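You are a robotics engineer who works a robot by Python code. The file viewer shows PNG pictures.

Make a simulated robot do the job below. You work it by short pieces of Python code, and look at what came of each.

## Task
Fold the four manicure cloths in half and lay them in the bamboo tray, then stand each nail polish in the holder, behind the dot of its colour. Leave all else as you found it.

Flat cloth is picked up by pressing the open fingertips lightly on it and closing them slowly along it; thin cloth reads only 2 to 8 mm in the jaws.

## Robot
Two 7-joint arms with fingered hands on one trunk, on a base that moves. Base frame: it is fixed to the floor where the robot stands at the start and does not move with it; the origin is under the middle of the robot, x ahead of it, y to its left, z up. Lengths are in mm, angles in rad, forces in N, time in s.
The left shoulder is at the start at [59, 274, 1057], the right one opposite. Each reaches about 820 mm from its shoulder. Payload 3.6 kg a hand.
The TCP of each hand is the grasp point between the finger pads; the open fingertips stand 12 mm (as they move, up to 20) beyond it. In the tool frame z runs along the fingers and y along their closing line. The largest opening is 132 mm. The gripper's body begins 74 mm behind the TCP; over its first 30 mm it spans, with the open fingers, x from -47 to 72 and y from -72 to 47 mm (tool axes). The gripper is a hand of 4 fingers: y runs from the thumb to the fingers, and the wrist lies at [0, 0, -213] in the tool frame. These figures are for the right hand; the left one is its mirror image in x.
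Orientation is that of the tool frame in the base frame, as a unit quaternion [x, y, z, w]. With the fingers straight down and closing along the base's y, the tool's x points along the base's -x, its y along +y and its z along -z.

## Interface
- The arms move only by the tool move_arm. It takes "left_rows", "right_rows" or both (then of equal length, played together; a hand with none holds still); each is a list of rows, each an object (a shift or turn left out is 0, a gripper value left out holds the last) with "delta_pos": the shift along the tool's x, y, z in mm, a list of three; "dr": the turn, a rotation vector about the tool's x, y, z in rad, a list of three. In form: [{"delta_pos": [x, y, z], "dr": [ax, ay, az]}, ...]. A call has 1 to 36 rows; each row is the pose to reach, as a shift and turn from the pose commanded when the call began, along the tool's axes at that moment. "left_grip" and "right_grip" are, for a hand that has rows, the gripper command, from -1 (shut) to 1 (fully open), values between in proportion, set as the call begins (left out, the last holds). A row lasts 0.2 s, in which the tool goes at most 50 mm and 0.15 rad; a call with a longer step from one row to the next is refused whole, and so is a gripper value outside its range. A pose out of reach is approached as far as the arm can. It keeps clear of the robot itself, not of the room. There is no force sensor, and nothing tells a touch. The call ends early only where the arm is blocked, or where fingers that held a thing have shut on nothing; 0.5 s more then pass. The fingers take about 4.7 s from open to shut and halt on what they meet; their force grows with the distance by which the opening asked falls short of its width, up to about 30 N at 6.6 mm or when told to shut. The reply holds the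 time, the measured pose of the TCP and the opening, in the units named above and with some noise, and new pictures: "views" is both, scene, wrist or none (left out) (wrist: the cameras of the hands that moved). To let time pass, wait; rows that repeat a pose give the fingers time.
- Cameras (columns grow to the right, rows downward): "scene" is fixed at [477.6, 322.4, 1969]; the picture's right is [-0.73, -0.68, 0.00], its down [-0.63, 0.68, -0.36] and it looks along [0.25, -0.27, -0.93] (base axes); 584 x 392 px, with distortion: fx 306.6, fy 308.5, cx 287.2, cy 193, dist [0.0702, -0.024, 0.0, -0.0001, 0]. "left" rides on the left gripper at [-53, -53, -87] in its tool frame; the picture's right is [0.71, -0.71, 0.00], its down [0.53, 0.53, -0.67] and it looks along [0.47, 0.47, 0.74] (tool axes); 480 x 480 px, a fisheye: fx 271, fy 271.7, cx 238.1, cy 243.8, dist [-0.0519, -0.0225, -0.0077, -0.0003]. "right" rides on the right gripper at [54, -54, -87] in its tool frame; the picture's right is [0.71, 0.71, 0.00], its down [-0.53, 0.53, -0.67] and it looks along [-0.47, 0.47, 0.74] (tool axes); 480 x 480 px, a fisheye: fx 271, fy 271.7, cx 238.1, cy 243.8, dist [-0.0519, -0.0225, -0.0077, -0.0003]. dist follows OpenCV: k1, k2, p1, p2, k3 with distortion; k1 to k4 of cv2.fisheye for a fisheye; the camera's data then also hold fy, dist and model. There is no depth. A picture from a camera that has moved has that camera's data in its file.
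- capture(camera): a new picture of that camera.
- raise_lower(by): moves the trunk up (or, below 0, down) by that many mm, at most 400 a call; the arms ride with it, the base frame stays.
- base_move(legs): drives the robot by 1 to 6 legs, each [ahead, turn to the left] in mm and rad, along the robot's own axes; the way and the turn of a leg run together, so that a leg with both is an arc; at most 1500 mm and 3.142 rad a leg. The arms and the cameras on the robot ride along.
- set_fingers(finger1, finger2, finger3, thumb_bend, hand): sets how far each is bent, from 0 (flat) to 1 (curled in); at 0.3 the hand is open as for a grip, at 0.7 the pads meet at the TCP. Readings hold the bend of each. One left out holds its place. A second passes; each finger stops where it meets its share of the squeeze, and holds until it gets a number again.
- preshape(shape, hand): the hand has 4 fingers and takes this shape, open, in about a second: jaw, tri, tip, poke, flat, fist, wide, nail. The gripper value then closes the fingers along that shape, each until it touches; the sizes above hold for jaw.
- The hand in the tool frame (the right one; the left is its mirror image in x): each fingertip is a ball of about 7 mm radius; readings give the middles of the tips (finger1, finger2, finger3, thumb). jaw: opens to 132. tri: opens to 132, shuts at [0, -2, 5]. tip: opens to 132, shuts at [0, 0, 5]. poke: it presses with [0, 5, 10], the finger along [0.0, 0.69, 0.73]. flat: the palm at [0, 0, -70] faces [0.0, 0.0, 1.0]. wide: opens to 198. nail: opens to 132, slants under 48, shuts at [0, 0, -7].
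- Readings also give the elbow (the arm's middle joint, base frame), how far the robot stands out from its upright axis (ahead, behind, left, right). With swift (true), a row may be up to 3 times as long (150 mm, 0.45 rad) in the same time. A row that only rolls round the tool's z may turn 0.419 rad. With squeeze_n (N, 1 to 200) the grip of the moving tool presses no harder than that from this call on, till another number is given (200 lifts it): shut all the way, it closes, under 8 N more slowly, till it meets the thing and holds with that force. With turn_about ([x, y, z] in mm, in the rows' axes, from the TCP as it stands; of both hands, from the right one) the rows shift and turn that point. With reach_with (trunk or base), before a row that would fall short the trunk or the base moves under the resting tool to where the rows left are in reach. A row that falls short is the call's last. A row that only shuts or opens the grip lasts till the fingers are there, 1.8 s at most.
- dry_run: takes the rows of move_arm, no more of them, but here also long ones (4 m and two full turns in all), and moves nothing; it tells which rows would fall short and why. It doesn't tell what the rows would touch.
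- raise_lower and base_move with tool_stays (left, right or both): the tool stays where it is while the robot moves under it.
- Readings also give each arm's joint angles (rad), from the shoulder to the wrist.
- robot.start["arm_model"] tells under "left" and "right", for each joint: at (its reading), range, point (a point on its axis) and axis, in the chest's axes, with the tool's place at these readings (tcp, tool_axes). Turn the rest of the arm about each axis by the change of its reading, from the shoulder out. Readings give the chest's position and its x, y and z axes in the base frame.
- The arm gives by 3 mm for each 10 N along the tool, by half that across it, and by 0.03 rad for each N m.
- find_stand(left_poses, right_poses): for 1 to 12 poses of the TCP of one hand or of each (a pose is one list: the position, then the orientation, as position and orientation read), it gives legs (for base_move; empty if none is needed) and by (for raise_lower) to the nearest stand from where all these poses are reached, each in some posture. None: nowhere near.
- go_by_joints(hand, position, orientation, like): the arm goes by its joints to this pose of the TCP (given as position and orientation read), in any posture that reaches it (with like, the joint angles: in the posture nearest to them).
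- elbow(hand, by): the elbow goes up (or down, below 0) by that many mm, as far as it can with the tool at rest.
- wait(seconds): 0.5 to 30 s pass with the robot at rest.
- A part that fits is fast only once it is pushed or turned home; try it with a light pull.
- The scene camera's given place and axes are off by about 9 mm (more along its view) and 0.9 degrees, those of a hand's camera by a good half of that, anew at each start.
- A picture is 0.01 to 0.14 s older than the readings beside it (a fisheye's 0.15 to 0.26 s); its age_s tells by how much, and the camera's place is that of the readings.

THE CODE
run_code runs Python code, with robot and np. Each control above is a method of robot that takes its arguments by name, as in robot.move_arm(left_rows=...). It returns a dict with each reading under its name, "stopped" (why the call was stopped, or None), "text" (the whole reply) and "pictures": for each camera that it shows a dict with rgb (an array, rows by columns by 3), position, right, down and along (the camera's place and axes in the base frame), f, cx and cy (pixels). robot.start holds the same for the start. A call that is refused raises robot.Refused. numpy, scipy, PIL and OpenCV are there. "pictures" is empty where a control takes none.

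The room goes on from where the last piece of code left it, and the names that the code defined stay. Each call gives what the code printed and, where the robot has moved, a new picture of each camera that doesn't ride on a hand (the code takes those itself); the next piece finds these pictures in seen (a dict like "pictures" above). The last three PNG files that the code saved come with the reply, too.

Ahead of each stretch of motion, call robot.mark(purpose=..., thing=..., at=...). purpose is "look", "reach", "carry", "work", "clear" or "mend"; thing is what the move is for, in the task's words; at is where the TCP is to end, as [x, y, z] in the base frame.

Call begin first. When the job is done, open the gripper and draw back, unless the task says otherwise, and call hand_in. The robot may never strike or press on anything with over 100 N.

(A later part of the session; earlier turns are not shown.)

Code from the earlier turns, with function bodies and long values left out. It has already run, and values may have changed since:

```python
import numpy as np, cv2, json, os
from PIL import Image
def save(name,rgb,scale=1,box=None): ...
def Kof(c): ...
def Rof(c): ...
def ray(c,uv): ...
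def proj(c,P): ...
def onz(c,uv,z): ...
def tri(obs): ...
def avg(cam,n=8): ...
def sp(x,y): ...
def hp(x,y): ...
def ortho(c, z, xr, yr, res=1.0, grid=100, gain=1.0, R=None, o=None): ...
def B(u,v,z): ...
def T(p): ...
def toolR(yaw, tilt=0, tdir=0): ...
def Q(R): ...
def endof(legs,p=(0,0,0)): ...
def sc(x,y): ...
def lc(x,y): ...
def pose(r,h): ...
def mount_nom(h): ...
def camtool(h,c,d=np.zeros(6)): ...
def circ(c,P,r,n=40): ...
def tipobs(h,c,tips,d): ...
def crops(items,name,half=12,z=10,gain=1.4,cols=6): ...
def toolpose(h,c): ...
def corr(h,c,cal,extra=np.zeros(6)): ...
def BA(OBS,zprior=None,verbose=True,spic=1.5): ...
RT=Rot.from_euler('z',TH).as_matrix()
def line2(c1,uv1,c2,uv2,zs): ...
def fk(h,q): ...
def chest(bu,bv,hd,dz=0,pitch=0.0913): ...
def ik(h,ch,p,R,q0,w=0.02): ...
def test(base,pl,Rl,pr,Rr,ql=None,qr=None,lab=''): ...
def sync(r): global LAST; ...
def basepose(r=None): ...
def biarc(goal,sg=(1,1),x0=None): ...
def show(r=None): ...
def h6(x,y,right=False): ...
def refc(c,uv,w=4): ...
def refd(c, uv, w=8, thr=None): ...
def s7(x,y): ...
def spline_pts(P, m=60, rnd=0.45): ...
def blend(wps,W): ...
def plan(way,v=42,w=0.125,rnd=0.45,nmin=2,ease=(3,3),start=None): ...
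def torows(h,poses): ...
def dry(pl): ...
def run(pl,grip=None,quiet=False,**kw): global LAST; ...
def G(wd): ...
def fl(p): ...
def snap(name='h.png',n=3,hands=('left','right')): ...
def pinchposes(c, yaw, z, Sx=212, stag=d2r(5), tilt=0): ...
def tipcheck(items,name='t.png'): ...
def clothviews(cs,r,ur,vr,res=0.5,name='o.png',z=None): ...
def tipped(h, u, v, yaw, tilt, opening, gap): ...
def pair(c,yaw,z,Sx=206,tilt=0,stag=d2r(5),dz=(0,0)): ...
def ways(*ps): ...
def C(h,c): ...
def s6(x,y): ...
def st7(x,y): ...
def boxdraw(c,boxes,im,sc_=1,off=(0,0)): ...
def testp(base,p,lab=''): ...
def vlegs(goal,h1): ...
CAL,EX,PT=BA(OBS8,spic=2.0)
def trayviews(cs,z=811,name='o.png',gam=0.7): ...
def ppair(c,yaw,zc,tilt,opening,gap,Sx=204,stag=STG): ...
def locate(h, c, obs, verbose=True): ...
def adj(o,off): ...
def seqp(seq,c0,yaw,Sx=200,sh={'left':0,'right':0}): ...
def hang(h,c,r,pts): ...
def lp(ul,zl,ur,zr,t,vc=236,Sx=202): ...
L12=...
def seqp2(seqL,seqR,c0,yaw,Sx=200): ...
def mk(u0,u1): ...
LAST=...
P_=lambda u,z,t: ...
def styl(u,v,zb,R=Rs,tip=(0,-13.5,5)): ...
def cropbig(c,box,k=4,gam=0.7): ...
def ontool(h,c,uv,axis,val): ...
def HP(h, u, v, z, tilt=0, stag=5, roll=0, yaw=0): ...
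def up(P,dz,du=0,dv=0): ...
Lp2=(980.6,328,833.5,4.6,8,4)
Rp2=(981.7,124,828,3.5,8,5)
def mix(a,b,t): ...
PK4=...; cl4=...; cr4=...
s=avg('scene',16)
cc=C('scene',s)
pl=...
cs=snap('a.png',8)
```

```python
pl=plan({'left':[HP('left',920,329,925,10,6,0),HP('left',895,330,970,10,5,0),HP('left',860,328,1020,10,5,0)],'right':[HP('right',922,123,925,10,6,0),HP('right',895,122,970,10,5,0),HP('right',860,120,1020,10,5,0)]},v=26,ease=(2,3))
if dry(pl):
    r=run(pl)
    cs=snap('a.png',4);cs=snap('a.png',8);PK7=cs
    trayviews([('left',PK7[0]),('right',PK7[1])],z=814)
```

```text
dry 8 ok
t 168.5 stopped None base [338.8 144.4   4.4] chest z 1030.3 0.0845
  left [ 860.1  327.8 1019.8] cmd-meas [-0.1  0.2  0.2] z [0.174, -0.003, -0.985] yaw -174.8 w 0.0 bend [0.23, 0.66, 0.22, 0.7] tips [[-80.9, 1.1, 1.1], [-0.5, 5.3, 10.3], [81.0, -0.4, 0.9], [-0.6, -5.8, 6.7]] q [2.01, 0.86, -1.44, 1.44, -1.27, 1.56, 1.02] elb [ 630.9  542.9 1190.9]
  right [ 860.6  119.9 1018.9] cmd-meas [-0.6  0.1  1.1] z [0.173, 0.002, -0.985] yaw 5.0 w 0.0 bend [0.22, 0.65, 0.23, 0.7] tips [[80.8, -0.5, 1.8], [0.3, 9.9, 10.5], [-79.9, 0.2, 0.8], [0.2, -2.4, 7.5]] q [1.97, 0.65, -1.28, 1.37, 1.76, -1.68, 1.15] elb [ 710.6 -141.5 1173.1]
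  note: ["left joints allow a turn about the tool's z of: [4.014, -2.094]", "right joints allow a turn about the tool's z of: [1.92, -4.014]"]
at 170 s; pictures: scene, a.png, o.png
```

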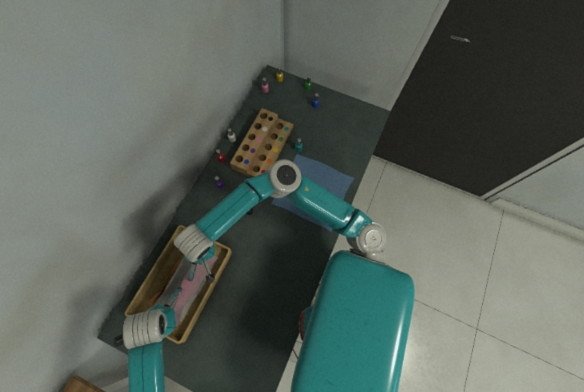

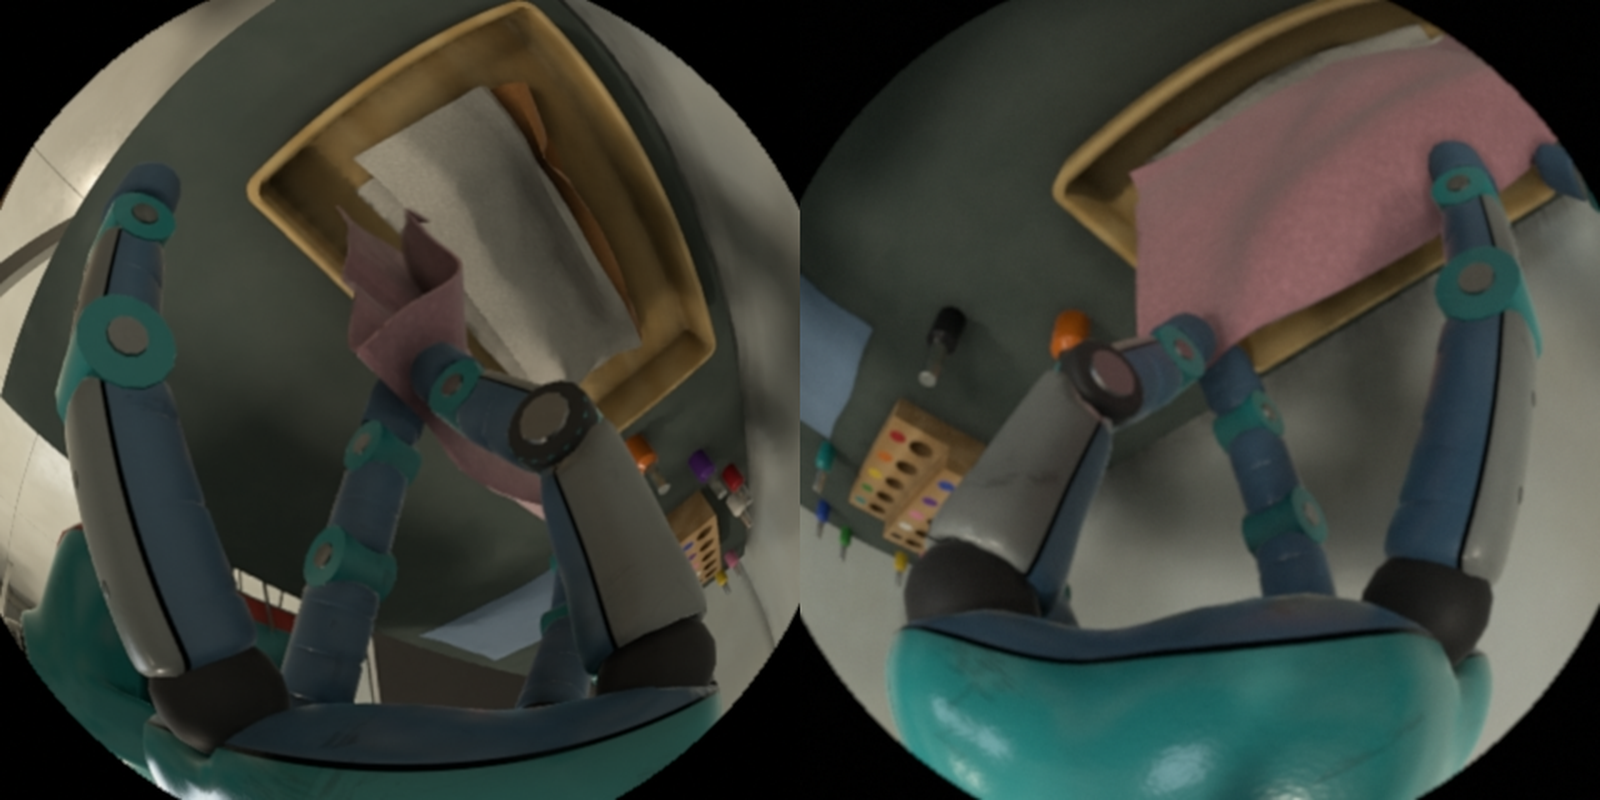

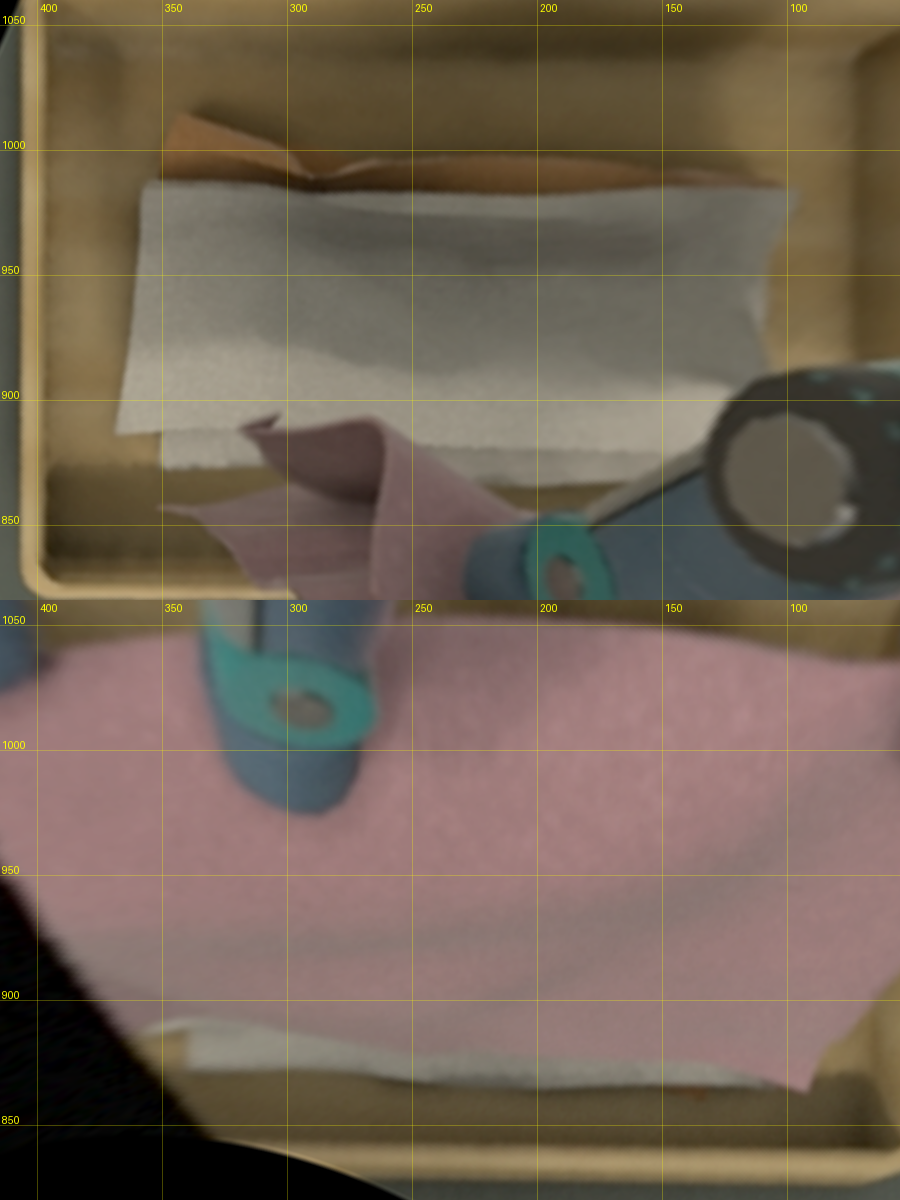

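```python
robot.mark(purpose='mend',thing='pink manicure cloth',at=fl(B(752,-84,820)))
r=robot.base_move(legs=[[-40,0.0]]);sync(r);show()
def PP(u,vc,z,tilt=0,Sx=208,stag=5,dz=(0,0),du=(0,0),roll=(0,0)):
    return {'left':HP('left',u+du[0],vc+Sx/2,z+dz[0],tilt,stag,roll[0]),'right':HP('right',u+du[1],vc-Sx/2,z+dz[1],tilt,stag,roll[1])}
pl=plan(ways(PP(720,130,1015,4),PP(635,25,990,0),PP(622,20,960,0)),v=36,ease=(3,4))
if dry(pl):
    r=run(pl)
    cs=snap('a.png',4);cs=snap('a.png',8);PK8=cs
```

```text
t 171.3 stopped None base [298.6 145.9   4.7] chest z 1030.2 0.085
  left [ 820.2  324.6 1019. ] cmd-meas [0. 0. 0.] z [0.174, -0.003, -0.985] yaw -174.8 w 0.0 bend [0.23, 0.66, 0.22, 0.7] tips [[-80.9, 1.1, 1.1], [-0.5, 5.3, 10.3], [81.0, -0.4, 0.9], [-0.6, -5.8, 6.7]] q [2.01, 0.86, -1.44, 1.44, -1.27, 1.56, 1.02] elb [ 589.9  538.8 1190.9]
  right [ 821.   117.  1018.5] cmd-meas [0. 0. 0.] z [0.173, 0.002, -0.985] yaw 5.0 w 0.0 bend [0.22, 0.65, 0.23, 0.7] tips [[80.8, -0.5, 1.8], [0.3, 9.9, 10.5], [-79.9, 0.2, 0.8], [0.2, -2.4, 7.5]] q [1.97, 0.65, -1.28, 1.37, 1.76, -1.68, 1.15] elb [ 670.2 -143.9 1173.2]
dry 11 ok
t 174.0 stopped None base [298.9 145.9   4.7] chest z 1030.7 0.0839
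  left [621.6 124.  960.5] cmd-meas [ 0.4  0.  -0.5] z [0.004, 0.001, -1.0] yaw -175.0 w 0.0 bend [0.23, 0.66, 0.22, 0.7] tips [[-80.9, 1.1, 1.1], [-0.5, 5.3, 10.3], [81.0, -0.4, 0.9], [-0.6, -5.8, 6.7]] q [2.13, 0.46, -1.38, 1.76, -1.1, 1.42, 1.72] elb [ 610.7  412.2 1204.1]
  right [622.  -85.  960.4] cmd-meas [-0.   1.  -0.4] z [-0.0, -0.003, -1.0] yaw 5.1 w 0.0 bend [0.22, 0.65, 0.22, 0.7] tips [[80.8, -0.5, 1.8], [0.3, 9.9, 10.5], [-81.0, -0.3, 1.3], [0.2, -2.4, 7.5]] q [1.72, 1.45, -1.1, 2.4, 2.05, -1.61, 1.36] elb [ 559.2 -365.9 1152.1]
  note: ["left joints allow a turn about the tool's z of: [4.712, -2.094]", "right joints allow a turn about the tool's z of: [1.745, -4.538]"]
at 175 s; pictures: scene, a.png
```

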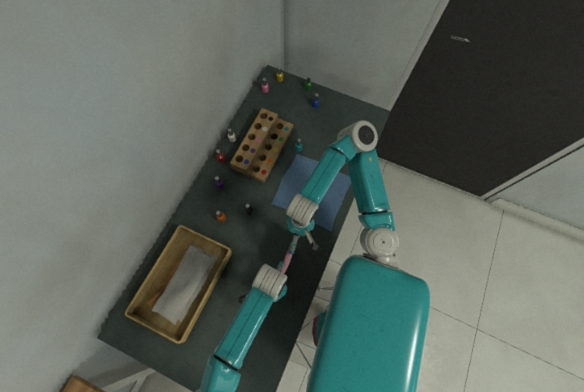

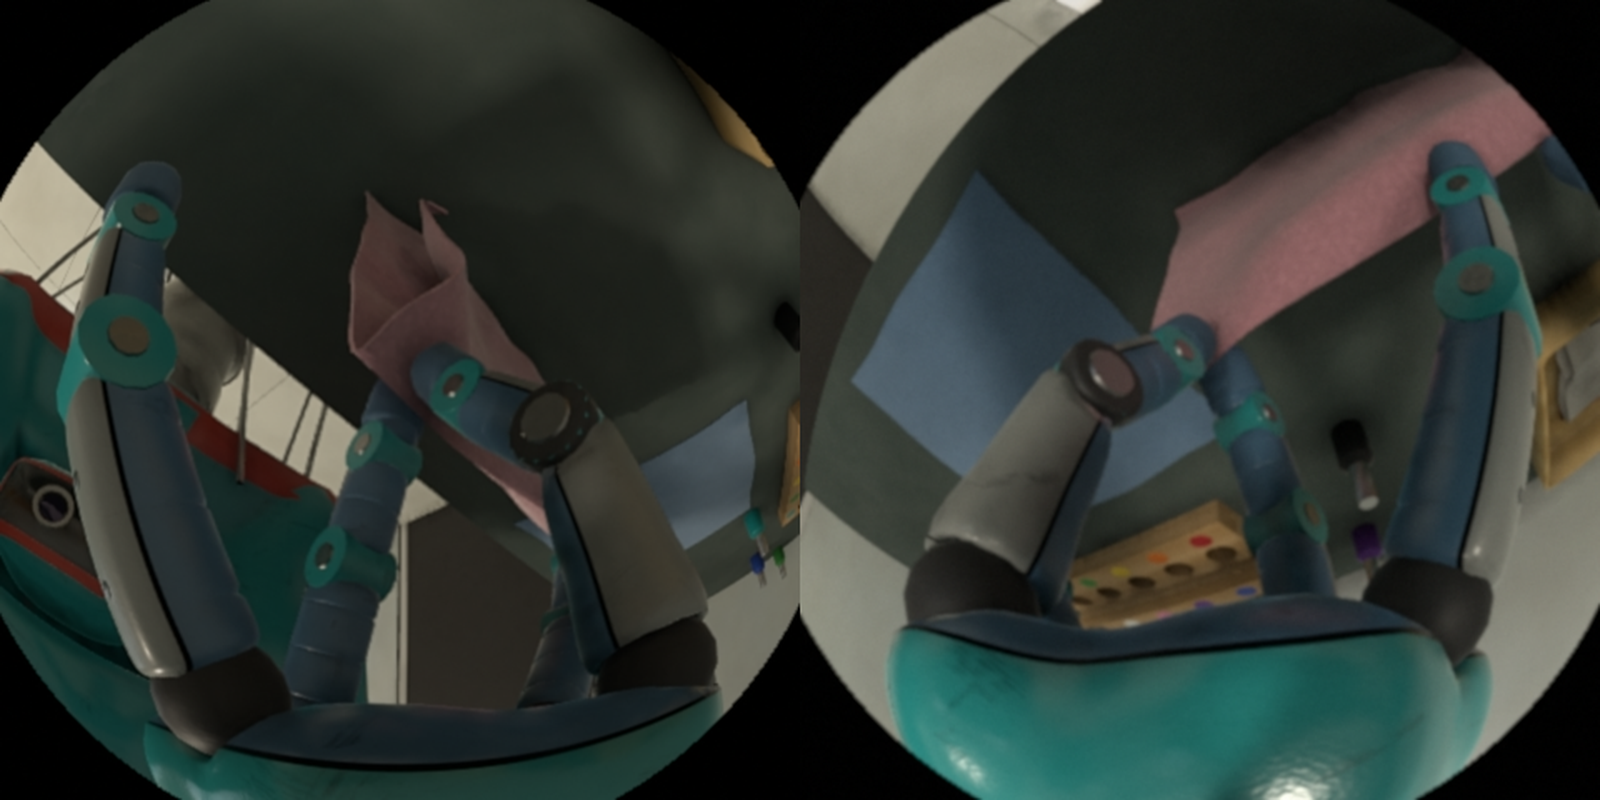

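```python
pl=plan(ways(PP(640,20,925,0),PP(690,20,872,2),PP(735,20,833,5),PP(755,20,823,6)),v=30,ease=(2,3))
r=run(pl,quiet=True)
rows=[PP(756,20,823,6),PP(758,20,823,6),PP(760,20,824,6),PP(762,20,828,6),PP(763,20,840,6),PP(764,22,862,6)]
pl=ways(*rows);st={h:pl[h][-1] for h in pl}
p2=plan(ways(PP(775,60,925,6),PP(860,200,935,4,Sx=206,stag=8),PP(895,234,915,3,Sx=204,stag=10)),v=42,ease=(0,3),start=st)
pl={h:pl[h]+p2[h] for h in pl}
if dry(pl):
    r=run(pl,grip=G(44))
    cs=snap('a.png',4);cs=snap('a.png',10);WH1=cs
    trayviews([('left',cs[0]),('right',cs[1])],z=818)
```

```text
note: ["left joints allow a turn about the tool's z of: [4.363, -1.571]", "right joints allow a turn about the tool's z of: [1.745, -4.014]"]
dry 14 ok
t 180.6 stopped None base [298.9 145.9   4.7] chest z 1030.3 0.0846
  left [894.9 336.  915.4] cmd-meas [ 0.1  0.  -0.4] z [0.051, -0.003, -0.999] yaw -170.4 w 45.4 bend [0.06, 0.57, 0.06, 0.56] tips [[-95.7, 0.1, -8.8], [0.0, 29.0, 4.4], [95.1, -0.1, -7.4], [0.0, -29.2, 4.7]] q [1.85, 0.61, -1.55, 0.96, -1.26, 1.5, 0.8] elb [ 633.5  483.4 1127.1]
  right [894.6 131.7 915.7] cmd-meas [ 0.4  0.3 -0.7] z [0.052, 0.001, -0.999] yaw 10.1 w 44.5 bend [0.04, 0.57, 0.06, 0.56] tips [[96.8, -0.4, -9.9], [0.9, 28.6, 4.2], [-95.5, -0.4, -9.0], [-1.1, -28.4, 5.0]] q [1.8, 0.39, -1.3, 0.86, 1.66, -1.63, 0.75] elb [ 686.9  -79.8 1100.1]
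  note: ["left joints allow a turn about the tool's z of: [3.84, -2.269]", "right joints allow a turn about the tool's z of: [2.269, -3.665]"]
at 181 s; pictures: scene, a.png, o.png
```

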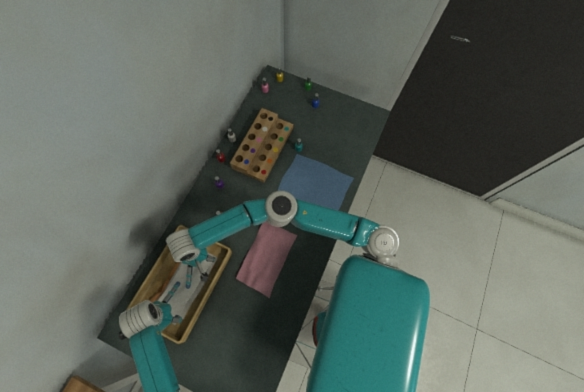

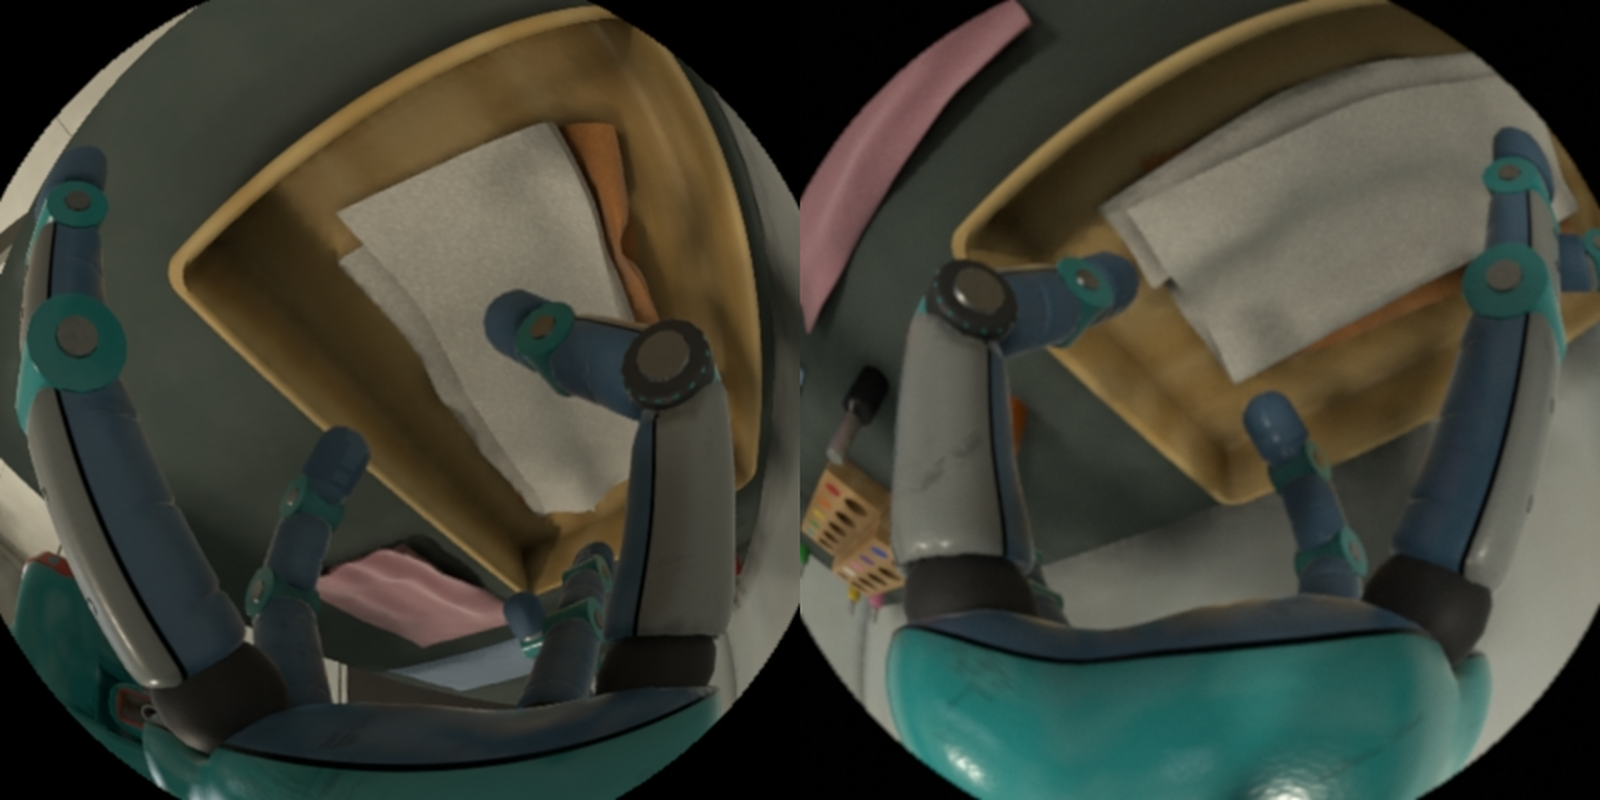

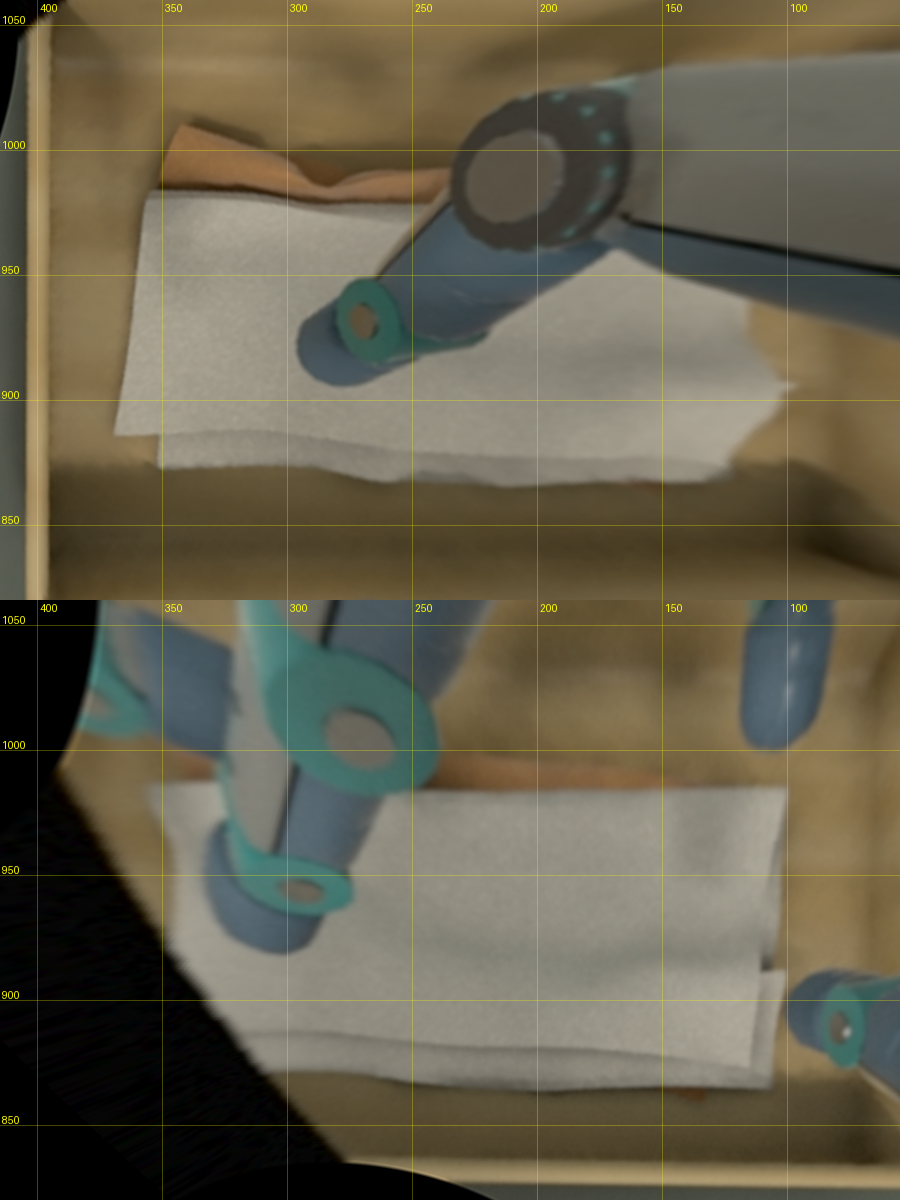

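```python
print({k:np.round(T(v)) for k,v in PT.items() if k[0] in 'wpob' and len(k)==3})
cl,cr=C('left',WH1[0]),C('right',WH1[1]);print(T(cl['position']),T(cr['position']))
cl7=C('left',PK7[0])
for nm,a,b in[('pleat crest R',(594,512),(1152,288)),('top corner R',(541,512),(1128,209)),('fold L',(553,122),(1577,207))]:
    P,e=tri([(cl,h6(*a)),(cr,h6(*b,True))]);print(nm,T(P),np.round(e,1))
P,e=tri([(cl7,h6(641,344)),(cr,h6(1237,383,True))]);print('fold R',T(P),e)
P,e=tri([(cl7,h6(354,159)),(cl,h6(337,214))]);print('top corner L',T(P),e)
P,e=tri([(cl7,h6(357,188)),(cl,h6(338,262))]);print('bot corner L',T(P),e)
Image.fromarray(np.hstack([cropbig(WH1[0],(180,60,410,320),4),cropbig(WH1[1],(160,10,480,270),4)])).save('a.png')
Image.fromarray(np.hstack([cropbig(PK7[0],(190,30,420,260),4),cropbig(L12,(150,100,380,330),4)])).save('b.png')
```

```text
{'bFL': array([ 777., -169.,  803.]), 'bFR': array([ 776., -421.,  802.]), 'bNL': array([ 514., -164.,  802.]), 'bNR': array([ 511., -414.,  802.]), 'oFL': array([ 781., -477.,  802.]), 'oFR': array([ 768., -728.,  802.]), 'oNL': array([ 519., -458.,  802.]), 'oNR': array([ 504., -708.,  802.]), 'pFL': array([785., 129., 802.]), 'pFR': array([ 774., -123.,  802.]), 'pNL': array([521., 142., 802.]), 'pNR': array([ 510., -110.,  802.]), 'wFL': array([780., 438., 802.]), 'wFR': array([783., 185., 802.]), 'wNL': array([516., 437., 802.]), 'wNR': array([519., 185., 802.])}
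[928.2 398.6 997.8] [ 834.   171.5 1001.2]
pleat crest R [907.4 103.6 824. ] [1.4 1.4]
top corner R [872.1 115.9 811.2] [3. 3.]
fold L [983.6 355.2 818.4] [0.1 0.1]
fold R [981.9 103.3 821.1] [np.float64(0.7525506469507857), np.float64(0.7525506469507)]
top corner L [886.4 368.7 818.5] [np.float64(0.31523352717383574), np.float64(0.3152335271736919)]
bot corner L [875.2 353.3 824.9] [np.float64(0.09327235341917783), np.float64(0.0932723534189375)]
at 181 s; pictures: b.png
```

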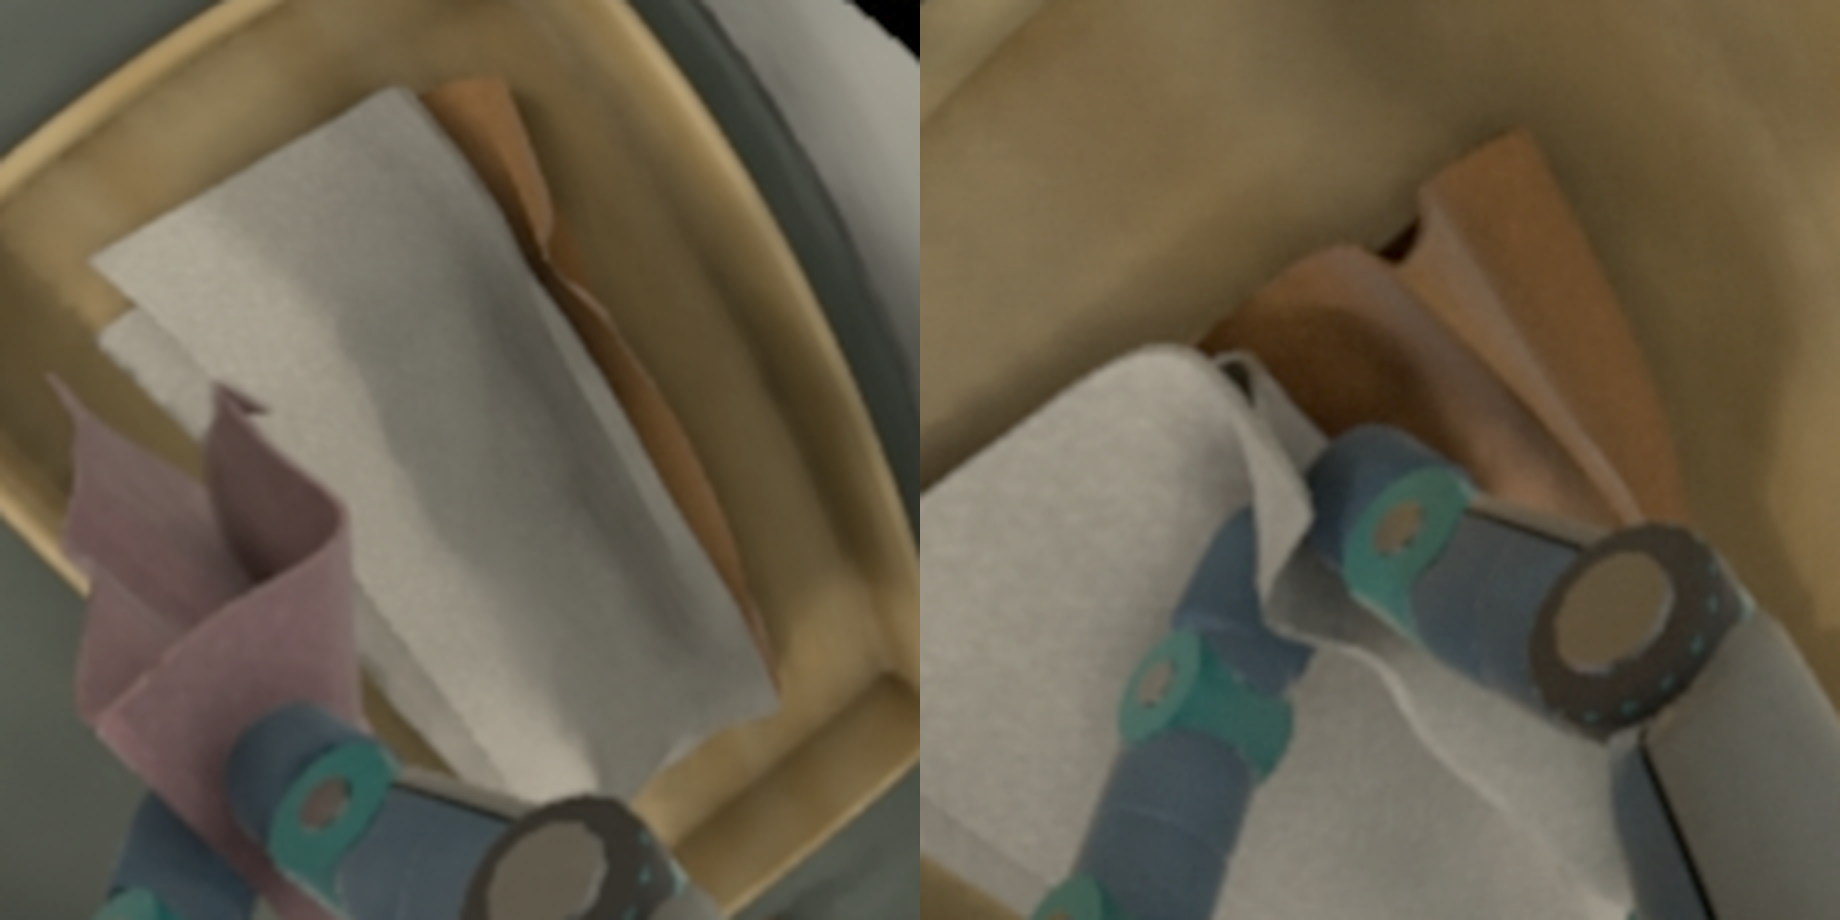

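```python
robot.mark(purpose='mend',thing='white manicure cloth',at=fl(B(942,122,824)))
Lw=(939,340,827,0.5,8,0);Rw=(942,122,824,0.5,8,4)
pl=plan({'left':[HP('left',*up(Lw,40,-6)),HP('left',*up(Lw,14))],'right':[HP('right',*up(Rw,40,-6)),HP('right',*up(Rw,14))]},v=22,ease=(2,0))
for dz in(7,3,1,0,0):
    pl['left'].append(HP('left',*up(Lw,dz)));pl['right'].append(HP('right',*up(Rw,dz)))
if dry(pl):
    r=run(pl,grip=G(40))
    cs=snap('a.png',4);cs=snap('a.png',8);WH2=cs
    for h in('left','right'):
        p,R=pose(LAST,h);print(h,[T(p+R@np.array(t)) for t in LAST[h+'_fingertips']])
```

```text
dry 10 ['left hand would fall short: row 5, 6, 7, 8, 9, 10 (row 5: the arm is stretched; short by 7.0 mm and 0.0 rad; the last pose is in reach with the trunk moved by -50.0 mm; with reach_with the robot looks for a place from which the rows are in reach)', 'left fingertips at the last pose, as now bent (base frame): [[757.0, 687.0, 837.0], [771.0, 588.0, 822.0], [838.0, 514.0, 836.0], [824.0, 612.0, 823.0]]']
at 181 s; pictures: scene
```

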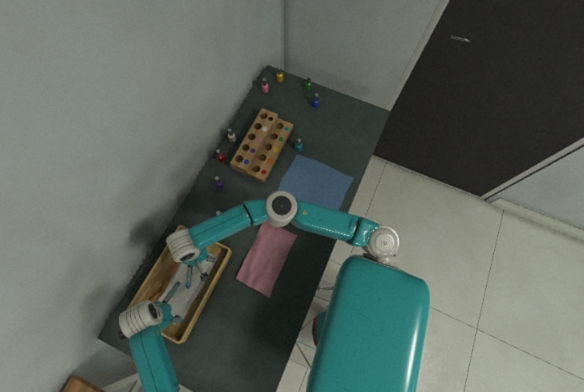

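```python
def dry(pl):
    kw={h+'_rows':torows(h,pl[h]) for h in pl};r=robot.dry_run(**kw);ok='every row is in reach' in r['text']
    print('dry',len(list(pl.values())[0]),'ok' if ok else [l for l in r['text'].split('\n') if 'short' in l or 'row' in l]);return ok
for Lw,Rw in[((932,340,827,1.5,8,0),(938,122,824,1,8,4)),((928,340,827,1.0,8,0),(932,122,824,0.5,8,4)),((930,342,827,1.0,8,-2),(935,122,824,1,8,4))]:
    pl=plan({'left':[HP('left',*up(Lw,40,-6)),HP('left',*up(Lw,14))],'right':[HP('right',*up(Rw,40,-6)),HP('right',*up(Rw,14))]},v=22,ease=(2,0))
    for dz in(7,3,1,0,-2):
        pl['left'].append(HP('left',*up(Lw,dz)));pl['right'].append(HP('right',*up(Rw,dz)))
    dry(pl);testp(basepose(),{h:pl[h][-1] for h in pl})
```

```text
dry 10 ok
 (np.float64(298.90707896427256), np.float64(145.869695773475), np.float64(0.08242136253496679)) L [1.71, 0.34, -1.59, 0.49, -1.27, 1.45, 0.53] 0.0 [ 649.8  423.3 1057.6] R [1.68, 0.22, -1.36, 0.42, 1.7, -1.47, 0.47] 0.0 [ 682.6  -35.4 1044.5]
dry 10 ok
 (np.float64(298.90707896427256), np.float64(145.869695773475), np.float64(0.08242136253496679)) L [1.71, 0.36, -1.59, 0.54, -1.27, 1.45, 0.55] 0.0 [ 649.8  429.4 1059.9] R [1.68, 0.26, -1.37, 0.52, 1.7, -1.47, 0.52] 0.0 [ 686.   -47.9 1045.7]
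dry 10 ok
 (np.float64(298.90707896427256), np.float64(145.869695773475), np.float64(0.08242136253496679)) L [1.7, 0.37, -1.58, 0.52, -1.25, 1.44, 0.53] 0.0 [ 649.8  432.8 1058.3] R [1.68, 0.25, -1.37, 0.49, 1.7, -1.47, 0.51] 0.0 [ 685.2  -44.9 1045.4]
at 181 s; pictures: scene
```

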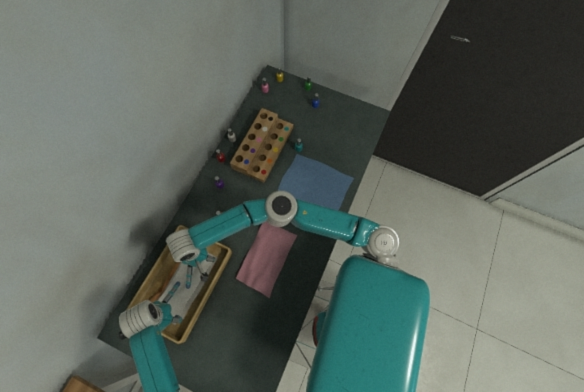

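```python
Lw,Rw=(932,340,827,1.5,8,0),(938,122,824,1,8,4)
pl=plan({'left':[HP('left',*up(Lw,40,-6)),HP('left',*up(Lw,14))],'right':[HP('right',*up(Rw,40,-6)),HP('right',*up(Rw,14))]},v=22,ease=(2,0))
for dz in(7,3,1,0,0):
    pl['left'].append(HP('left',*up(Lw,dz)));pl['right'].append(HP('right',*up(Rw,dz)))
def tips():
    for h in('left','right'):
        p,R=pose(LAST,h);print(h,[T(p+R@np.array(t)) for t in LAST[h+'_fingertips']])
if dry(pl):
    r=run(pl,grip=G(40))
    cs=snap('a.png',4);cs=snap('a.png',8);WH2=cs;tips()
```

```text
dry 10 ok
t 183.0 stopped None base [298.9 145.9   4.7] chest z 1030.2 0.0845
  left [931.9 339.7 827.7] cmd-meas [ 0.1  0.3 -0.7] z [0.024, -0.0, -1.0] yaw -171.9 w 39.4 bend [0.08, 0.58, 0.07, 0.58] tips [[-92.9, 0.3, -5.4], [-0.7, 26.5, 4.5], [94.4, 0.5, -8.5], [0.4, -26.6, 4.3]] q [1.71, 0.35, -1.57, 0.5, -1.29, 1.46, 0.53] elb [ 648.4  422.6 1060. ]
  right [937.8 121.7 825.6] cmd-meas [ 0.2  0.3 -1.6] z [0.018, 0.068, -0.998] yaw 8.1 w 39.0 bend [0.11, 0.58, 0.06, 0.58] tips [[89.8, 0.1, -4.3], [0.4, 27.4, 6.1], [-94.2, -0.5, -8.0], [-0.1, -26.1, 5.4]] q [1.68, 0.2, -1.28, 0.4, 1.61, -1.5, 0.47] elb [ 679.9  -34.  1045. ]
  note: ["left joints allow a turn about the tool's z of: [3.491, -2.443]", "right joints allow a turn about the tool's z of: [2.443, -3.491]"]
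left [array([918.3, 431.6, 832.7]), array([905.6, 336.7, 822.6]), array([944.5, 246.2, 836.5]), array([958.3, 343.1, 824. ])]
right [array([925.1, 210.1, 835.7]), array([965. , 126.3, 820.3]), array([950.5,  28. , 827.5]), array([912.1, 118.3, 819.5])]
at 183 s; pictures: scene, a.png
```

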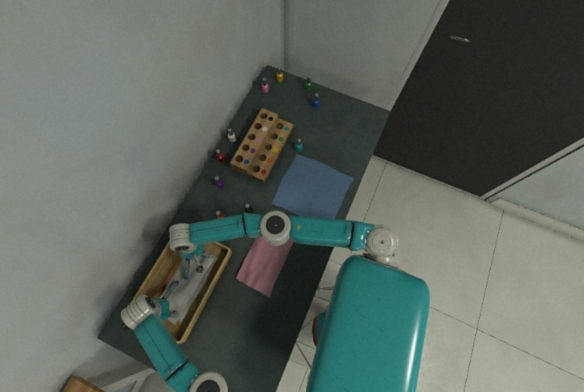

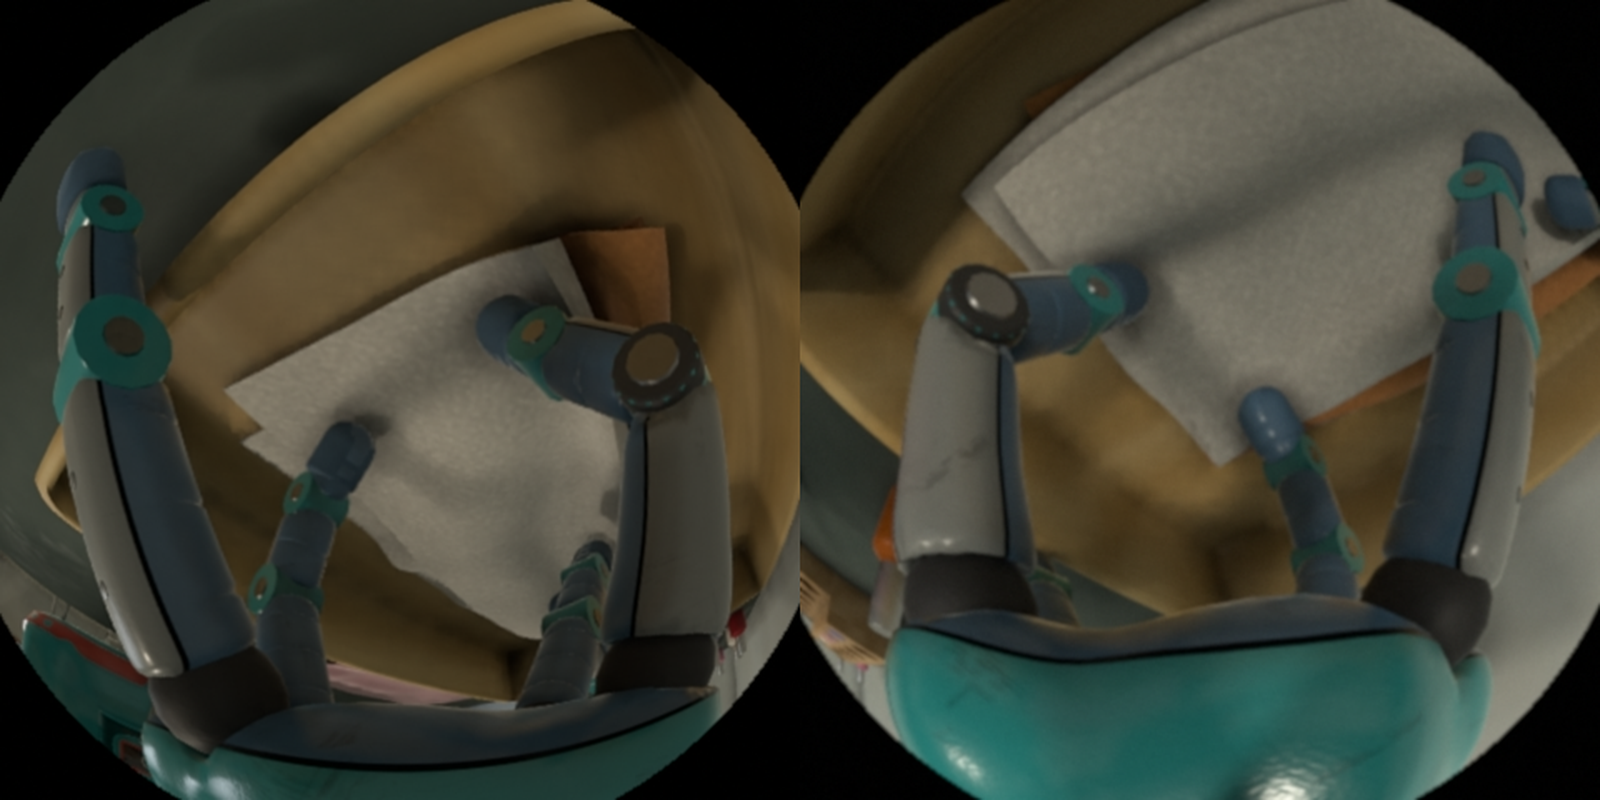

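```python
pl={'left':[],'right':[]}
for dl,dr in[(-0.3,0.5),(-0.3,0.3),(-0.3,0.3),(1.5,2.5),(4.5,5.5),(6.5,7.5),(7,8),(7,8),(7,8),(7,8),(10,11),(16,17),(24,25),(30,31),(32,33)]:
    pl['left'].append(HP('left',*up(Lw,dl,-0.2*max(dl-7,0))));pl['right'].append(HP('right',*up(Rw,dr,-0.2*max(dr-8,0))))
if dry(pl):
    r=run(pl,grip=-1,squeeze_n=10)
    cs=snap('a.png',4);cs=snap('a.png',8);WH3=cs
```

```text
dry 15 ok
t 188.3 stopped None base [298.9 145.9   4.7] chest z 1030.2 0.0846
  left [927.2 339.8 859.9] cmd-meas [-0.2  0.2 -0.9] z [0.025, -0.002, -1.0] yaw -171.9 w 0.0 bend [0.27, 0.66, 0.27, 0.7] tips [[-75.9, -0.2, 3.4], [0.1, 5.8, 10.8], [76.2, -0.1, 4.1], [-0.3, -7.1, 7.6]] q [1.76, 0.41, -1.56, 0.59, -1.28, 1.5, 0.57] elb [ 647.   435.5 1081. ]
  right [932.7 121.6 857.9] cmd-meas [ 0.3  0.4 -0.9] z [0.018, 0.068, -0.998] yaw 8.1 w 0.0 bend [0.16, 0.7, 0.14, 0.71] tips [[86.8, 0.0, -2.0], [0.4, 5.7, 6.4], [-89.3, -0.5, -2.3], [0.0, -3.9, 3.4]] q [1.71, 0.26, -1.25, 0.52, 1.61, -1.55, 0.53] elb [ 684.6  -50.  1060.9]
  note: ["left joints allow a turn about the tool's z of: [3.491, -2.443]", "right joints allow a turn about the tool's z of: [2.443, -3.491]"]
at 190 s; pictures: scene, a.png
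```

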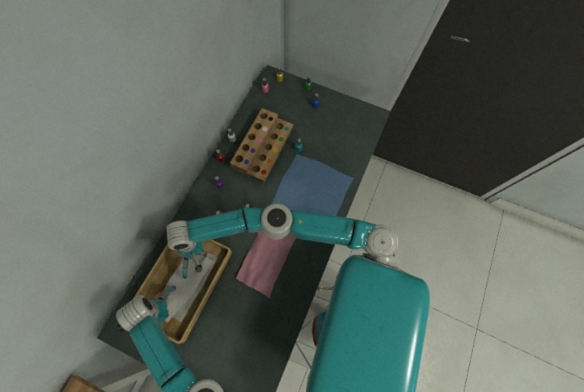

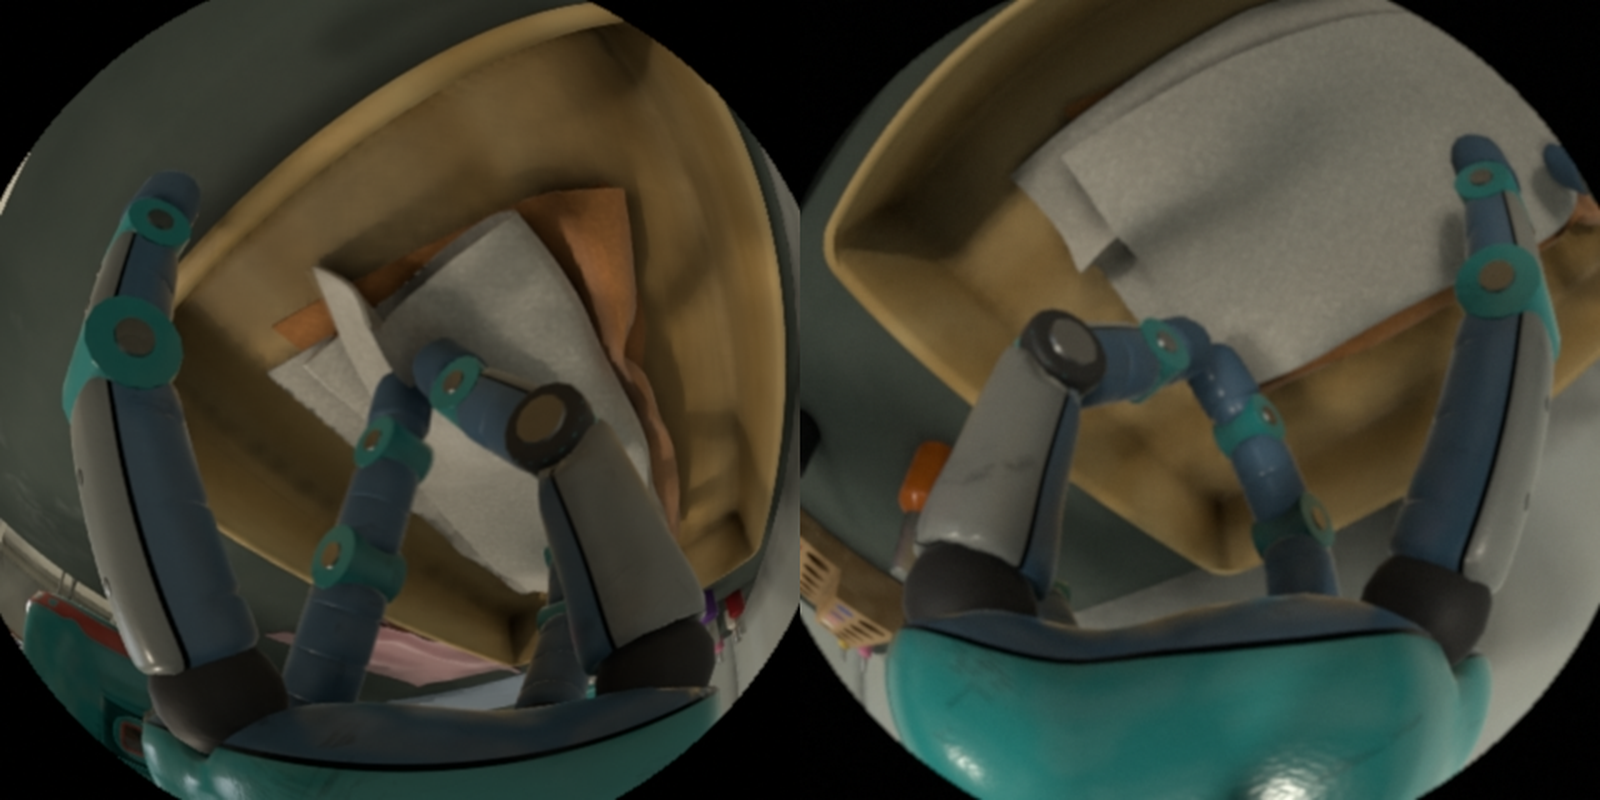

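```python
pl=plan({'left':[HP('left',927,342,885,3,8,0),HP('left',927,346,915,5,8,0)],'right':[HP('right',928,126,868,2,8,4),HP('right',924,132,874,3,8,4)]},v=11,ease=(2,2))
if dry(pl):
    r=run(pl,grip={'left':None,'right':G(48)})
    cs=snap('a.png',4);cs=snap('a.png',8);WH4=cs
    trayviews([('left',cs[0]),('right',cs[1])],z=820)
```

```text
dry 7 ok
t 192.2 stopped None base [298.9 145.9   4.7] chest z 1030.6 0.0843
  left [926.6 346.2 915.9] cmd-meas [ 0.4 -0.2 -0.9] z [0.085, 0.002, -0.996] yaw -172.1 w 0.0 bend [0.28, 0.66, 0.28, 0.7] tips [[-74.0, 0.1, 4.1], [-0.5, 4.4, 9.1], [75.2, -0.2, 4.2], [-0.3, -7.1, 7.6]] q [1.84, 0.51, -1.55, 0.72, -1.29, 1.51, 0.63] elb [ 640.   456.2 1116.1]
  right [923.6 131.8 873.9] cmd-meas [0.4 0.2 0.1] z [0.051, 0.073, -0.996] yaw 8.1 w 48.6 bend [0.04, 0.55, 0.06, 0.55] tips [[96.4, 0.4, -10.5], [0.5, 31.3, 4.3], [-95.9, 0.3, -8.9], [0.0, -30.8, 5.1]] q [1.74, 0.33, -1.31, 0.68, 1.66, -1.52, 0.64] elb [ 687.6  -66.6 1075. ]
  note: ["left joints allow a turn about the tool's z of: [3.665, -2.443]", "right joints allow a turn about the tool's z of: [2.269, -3.665]"]
at 195 s; pictures: scene, a.png, o.png
```

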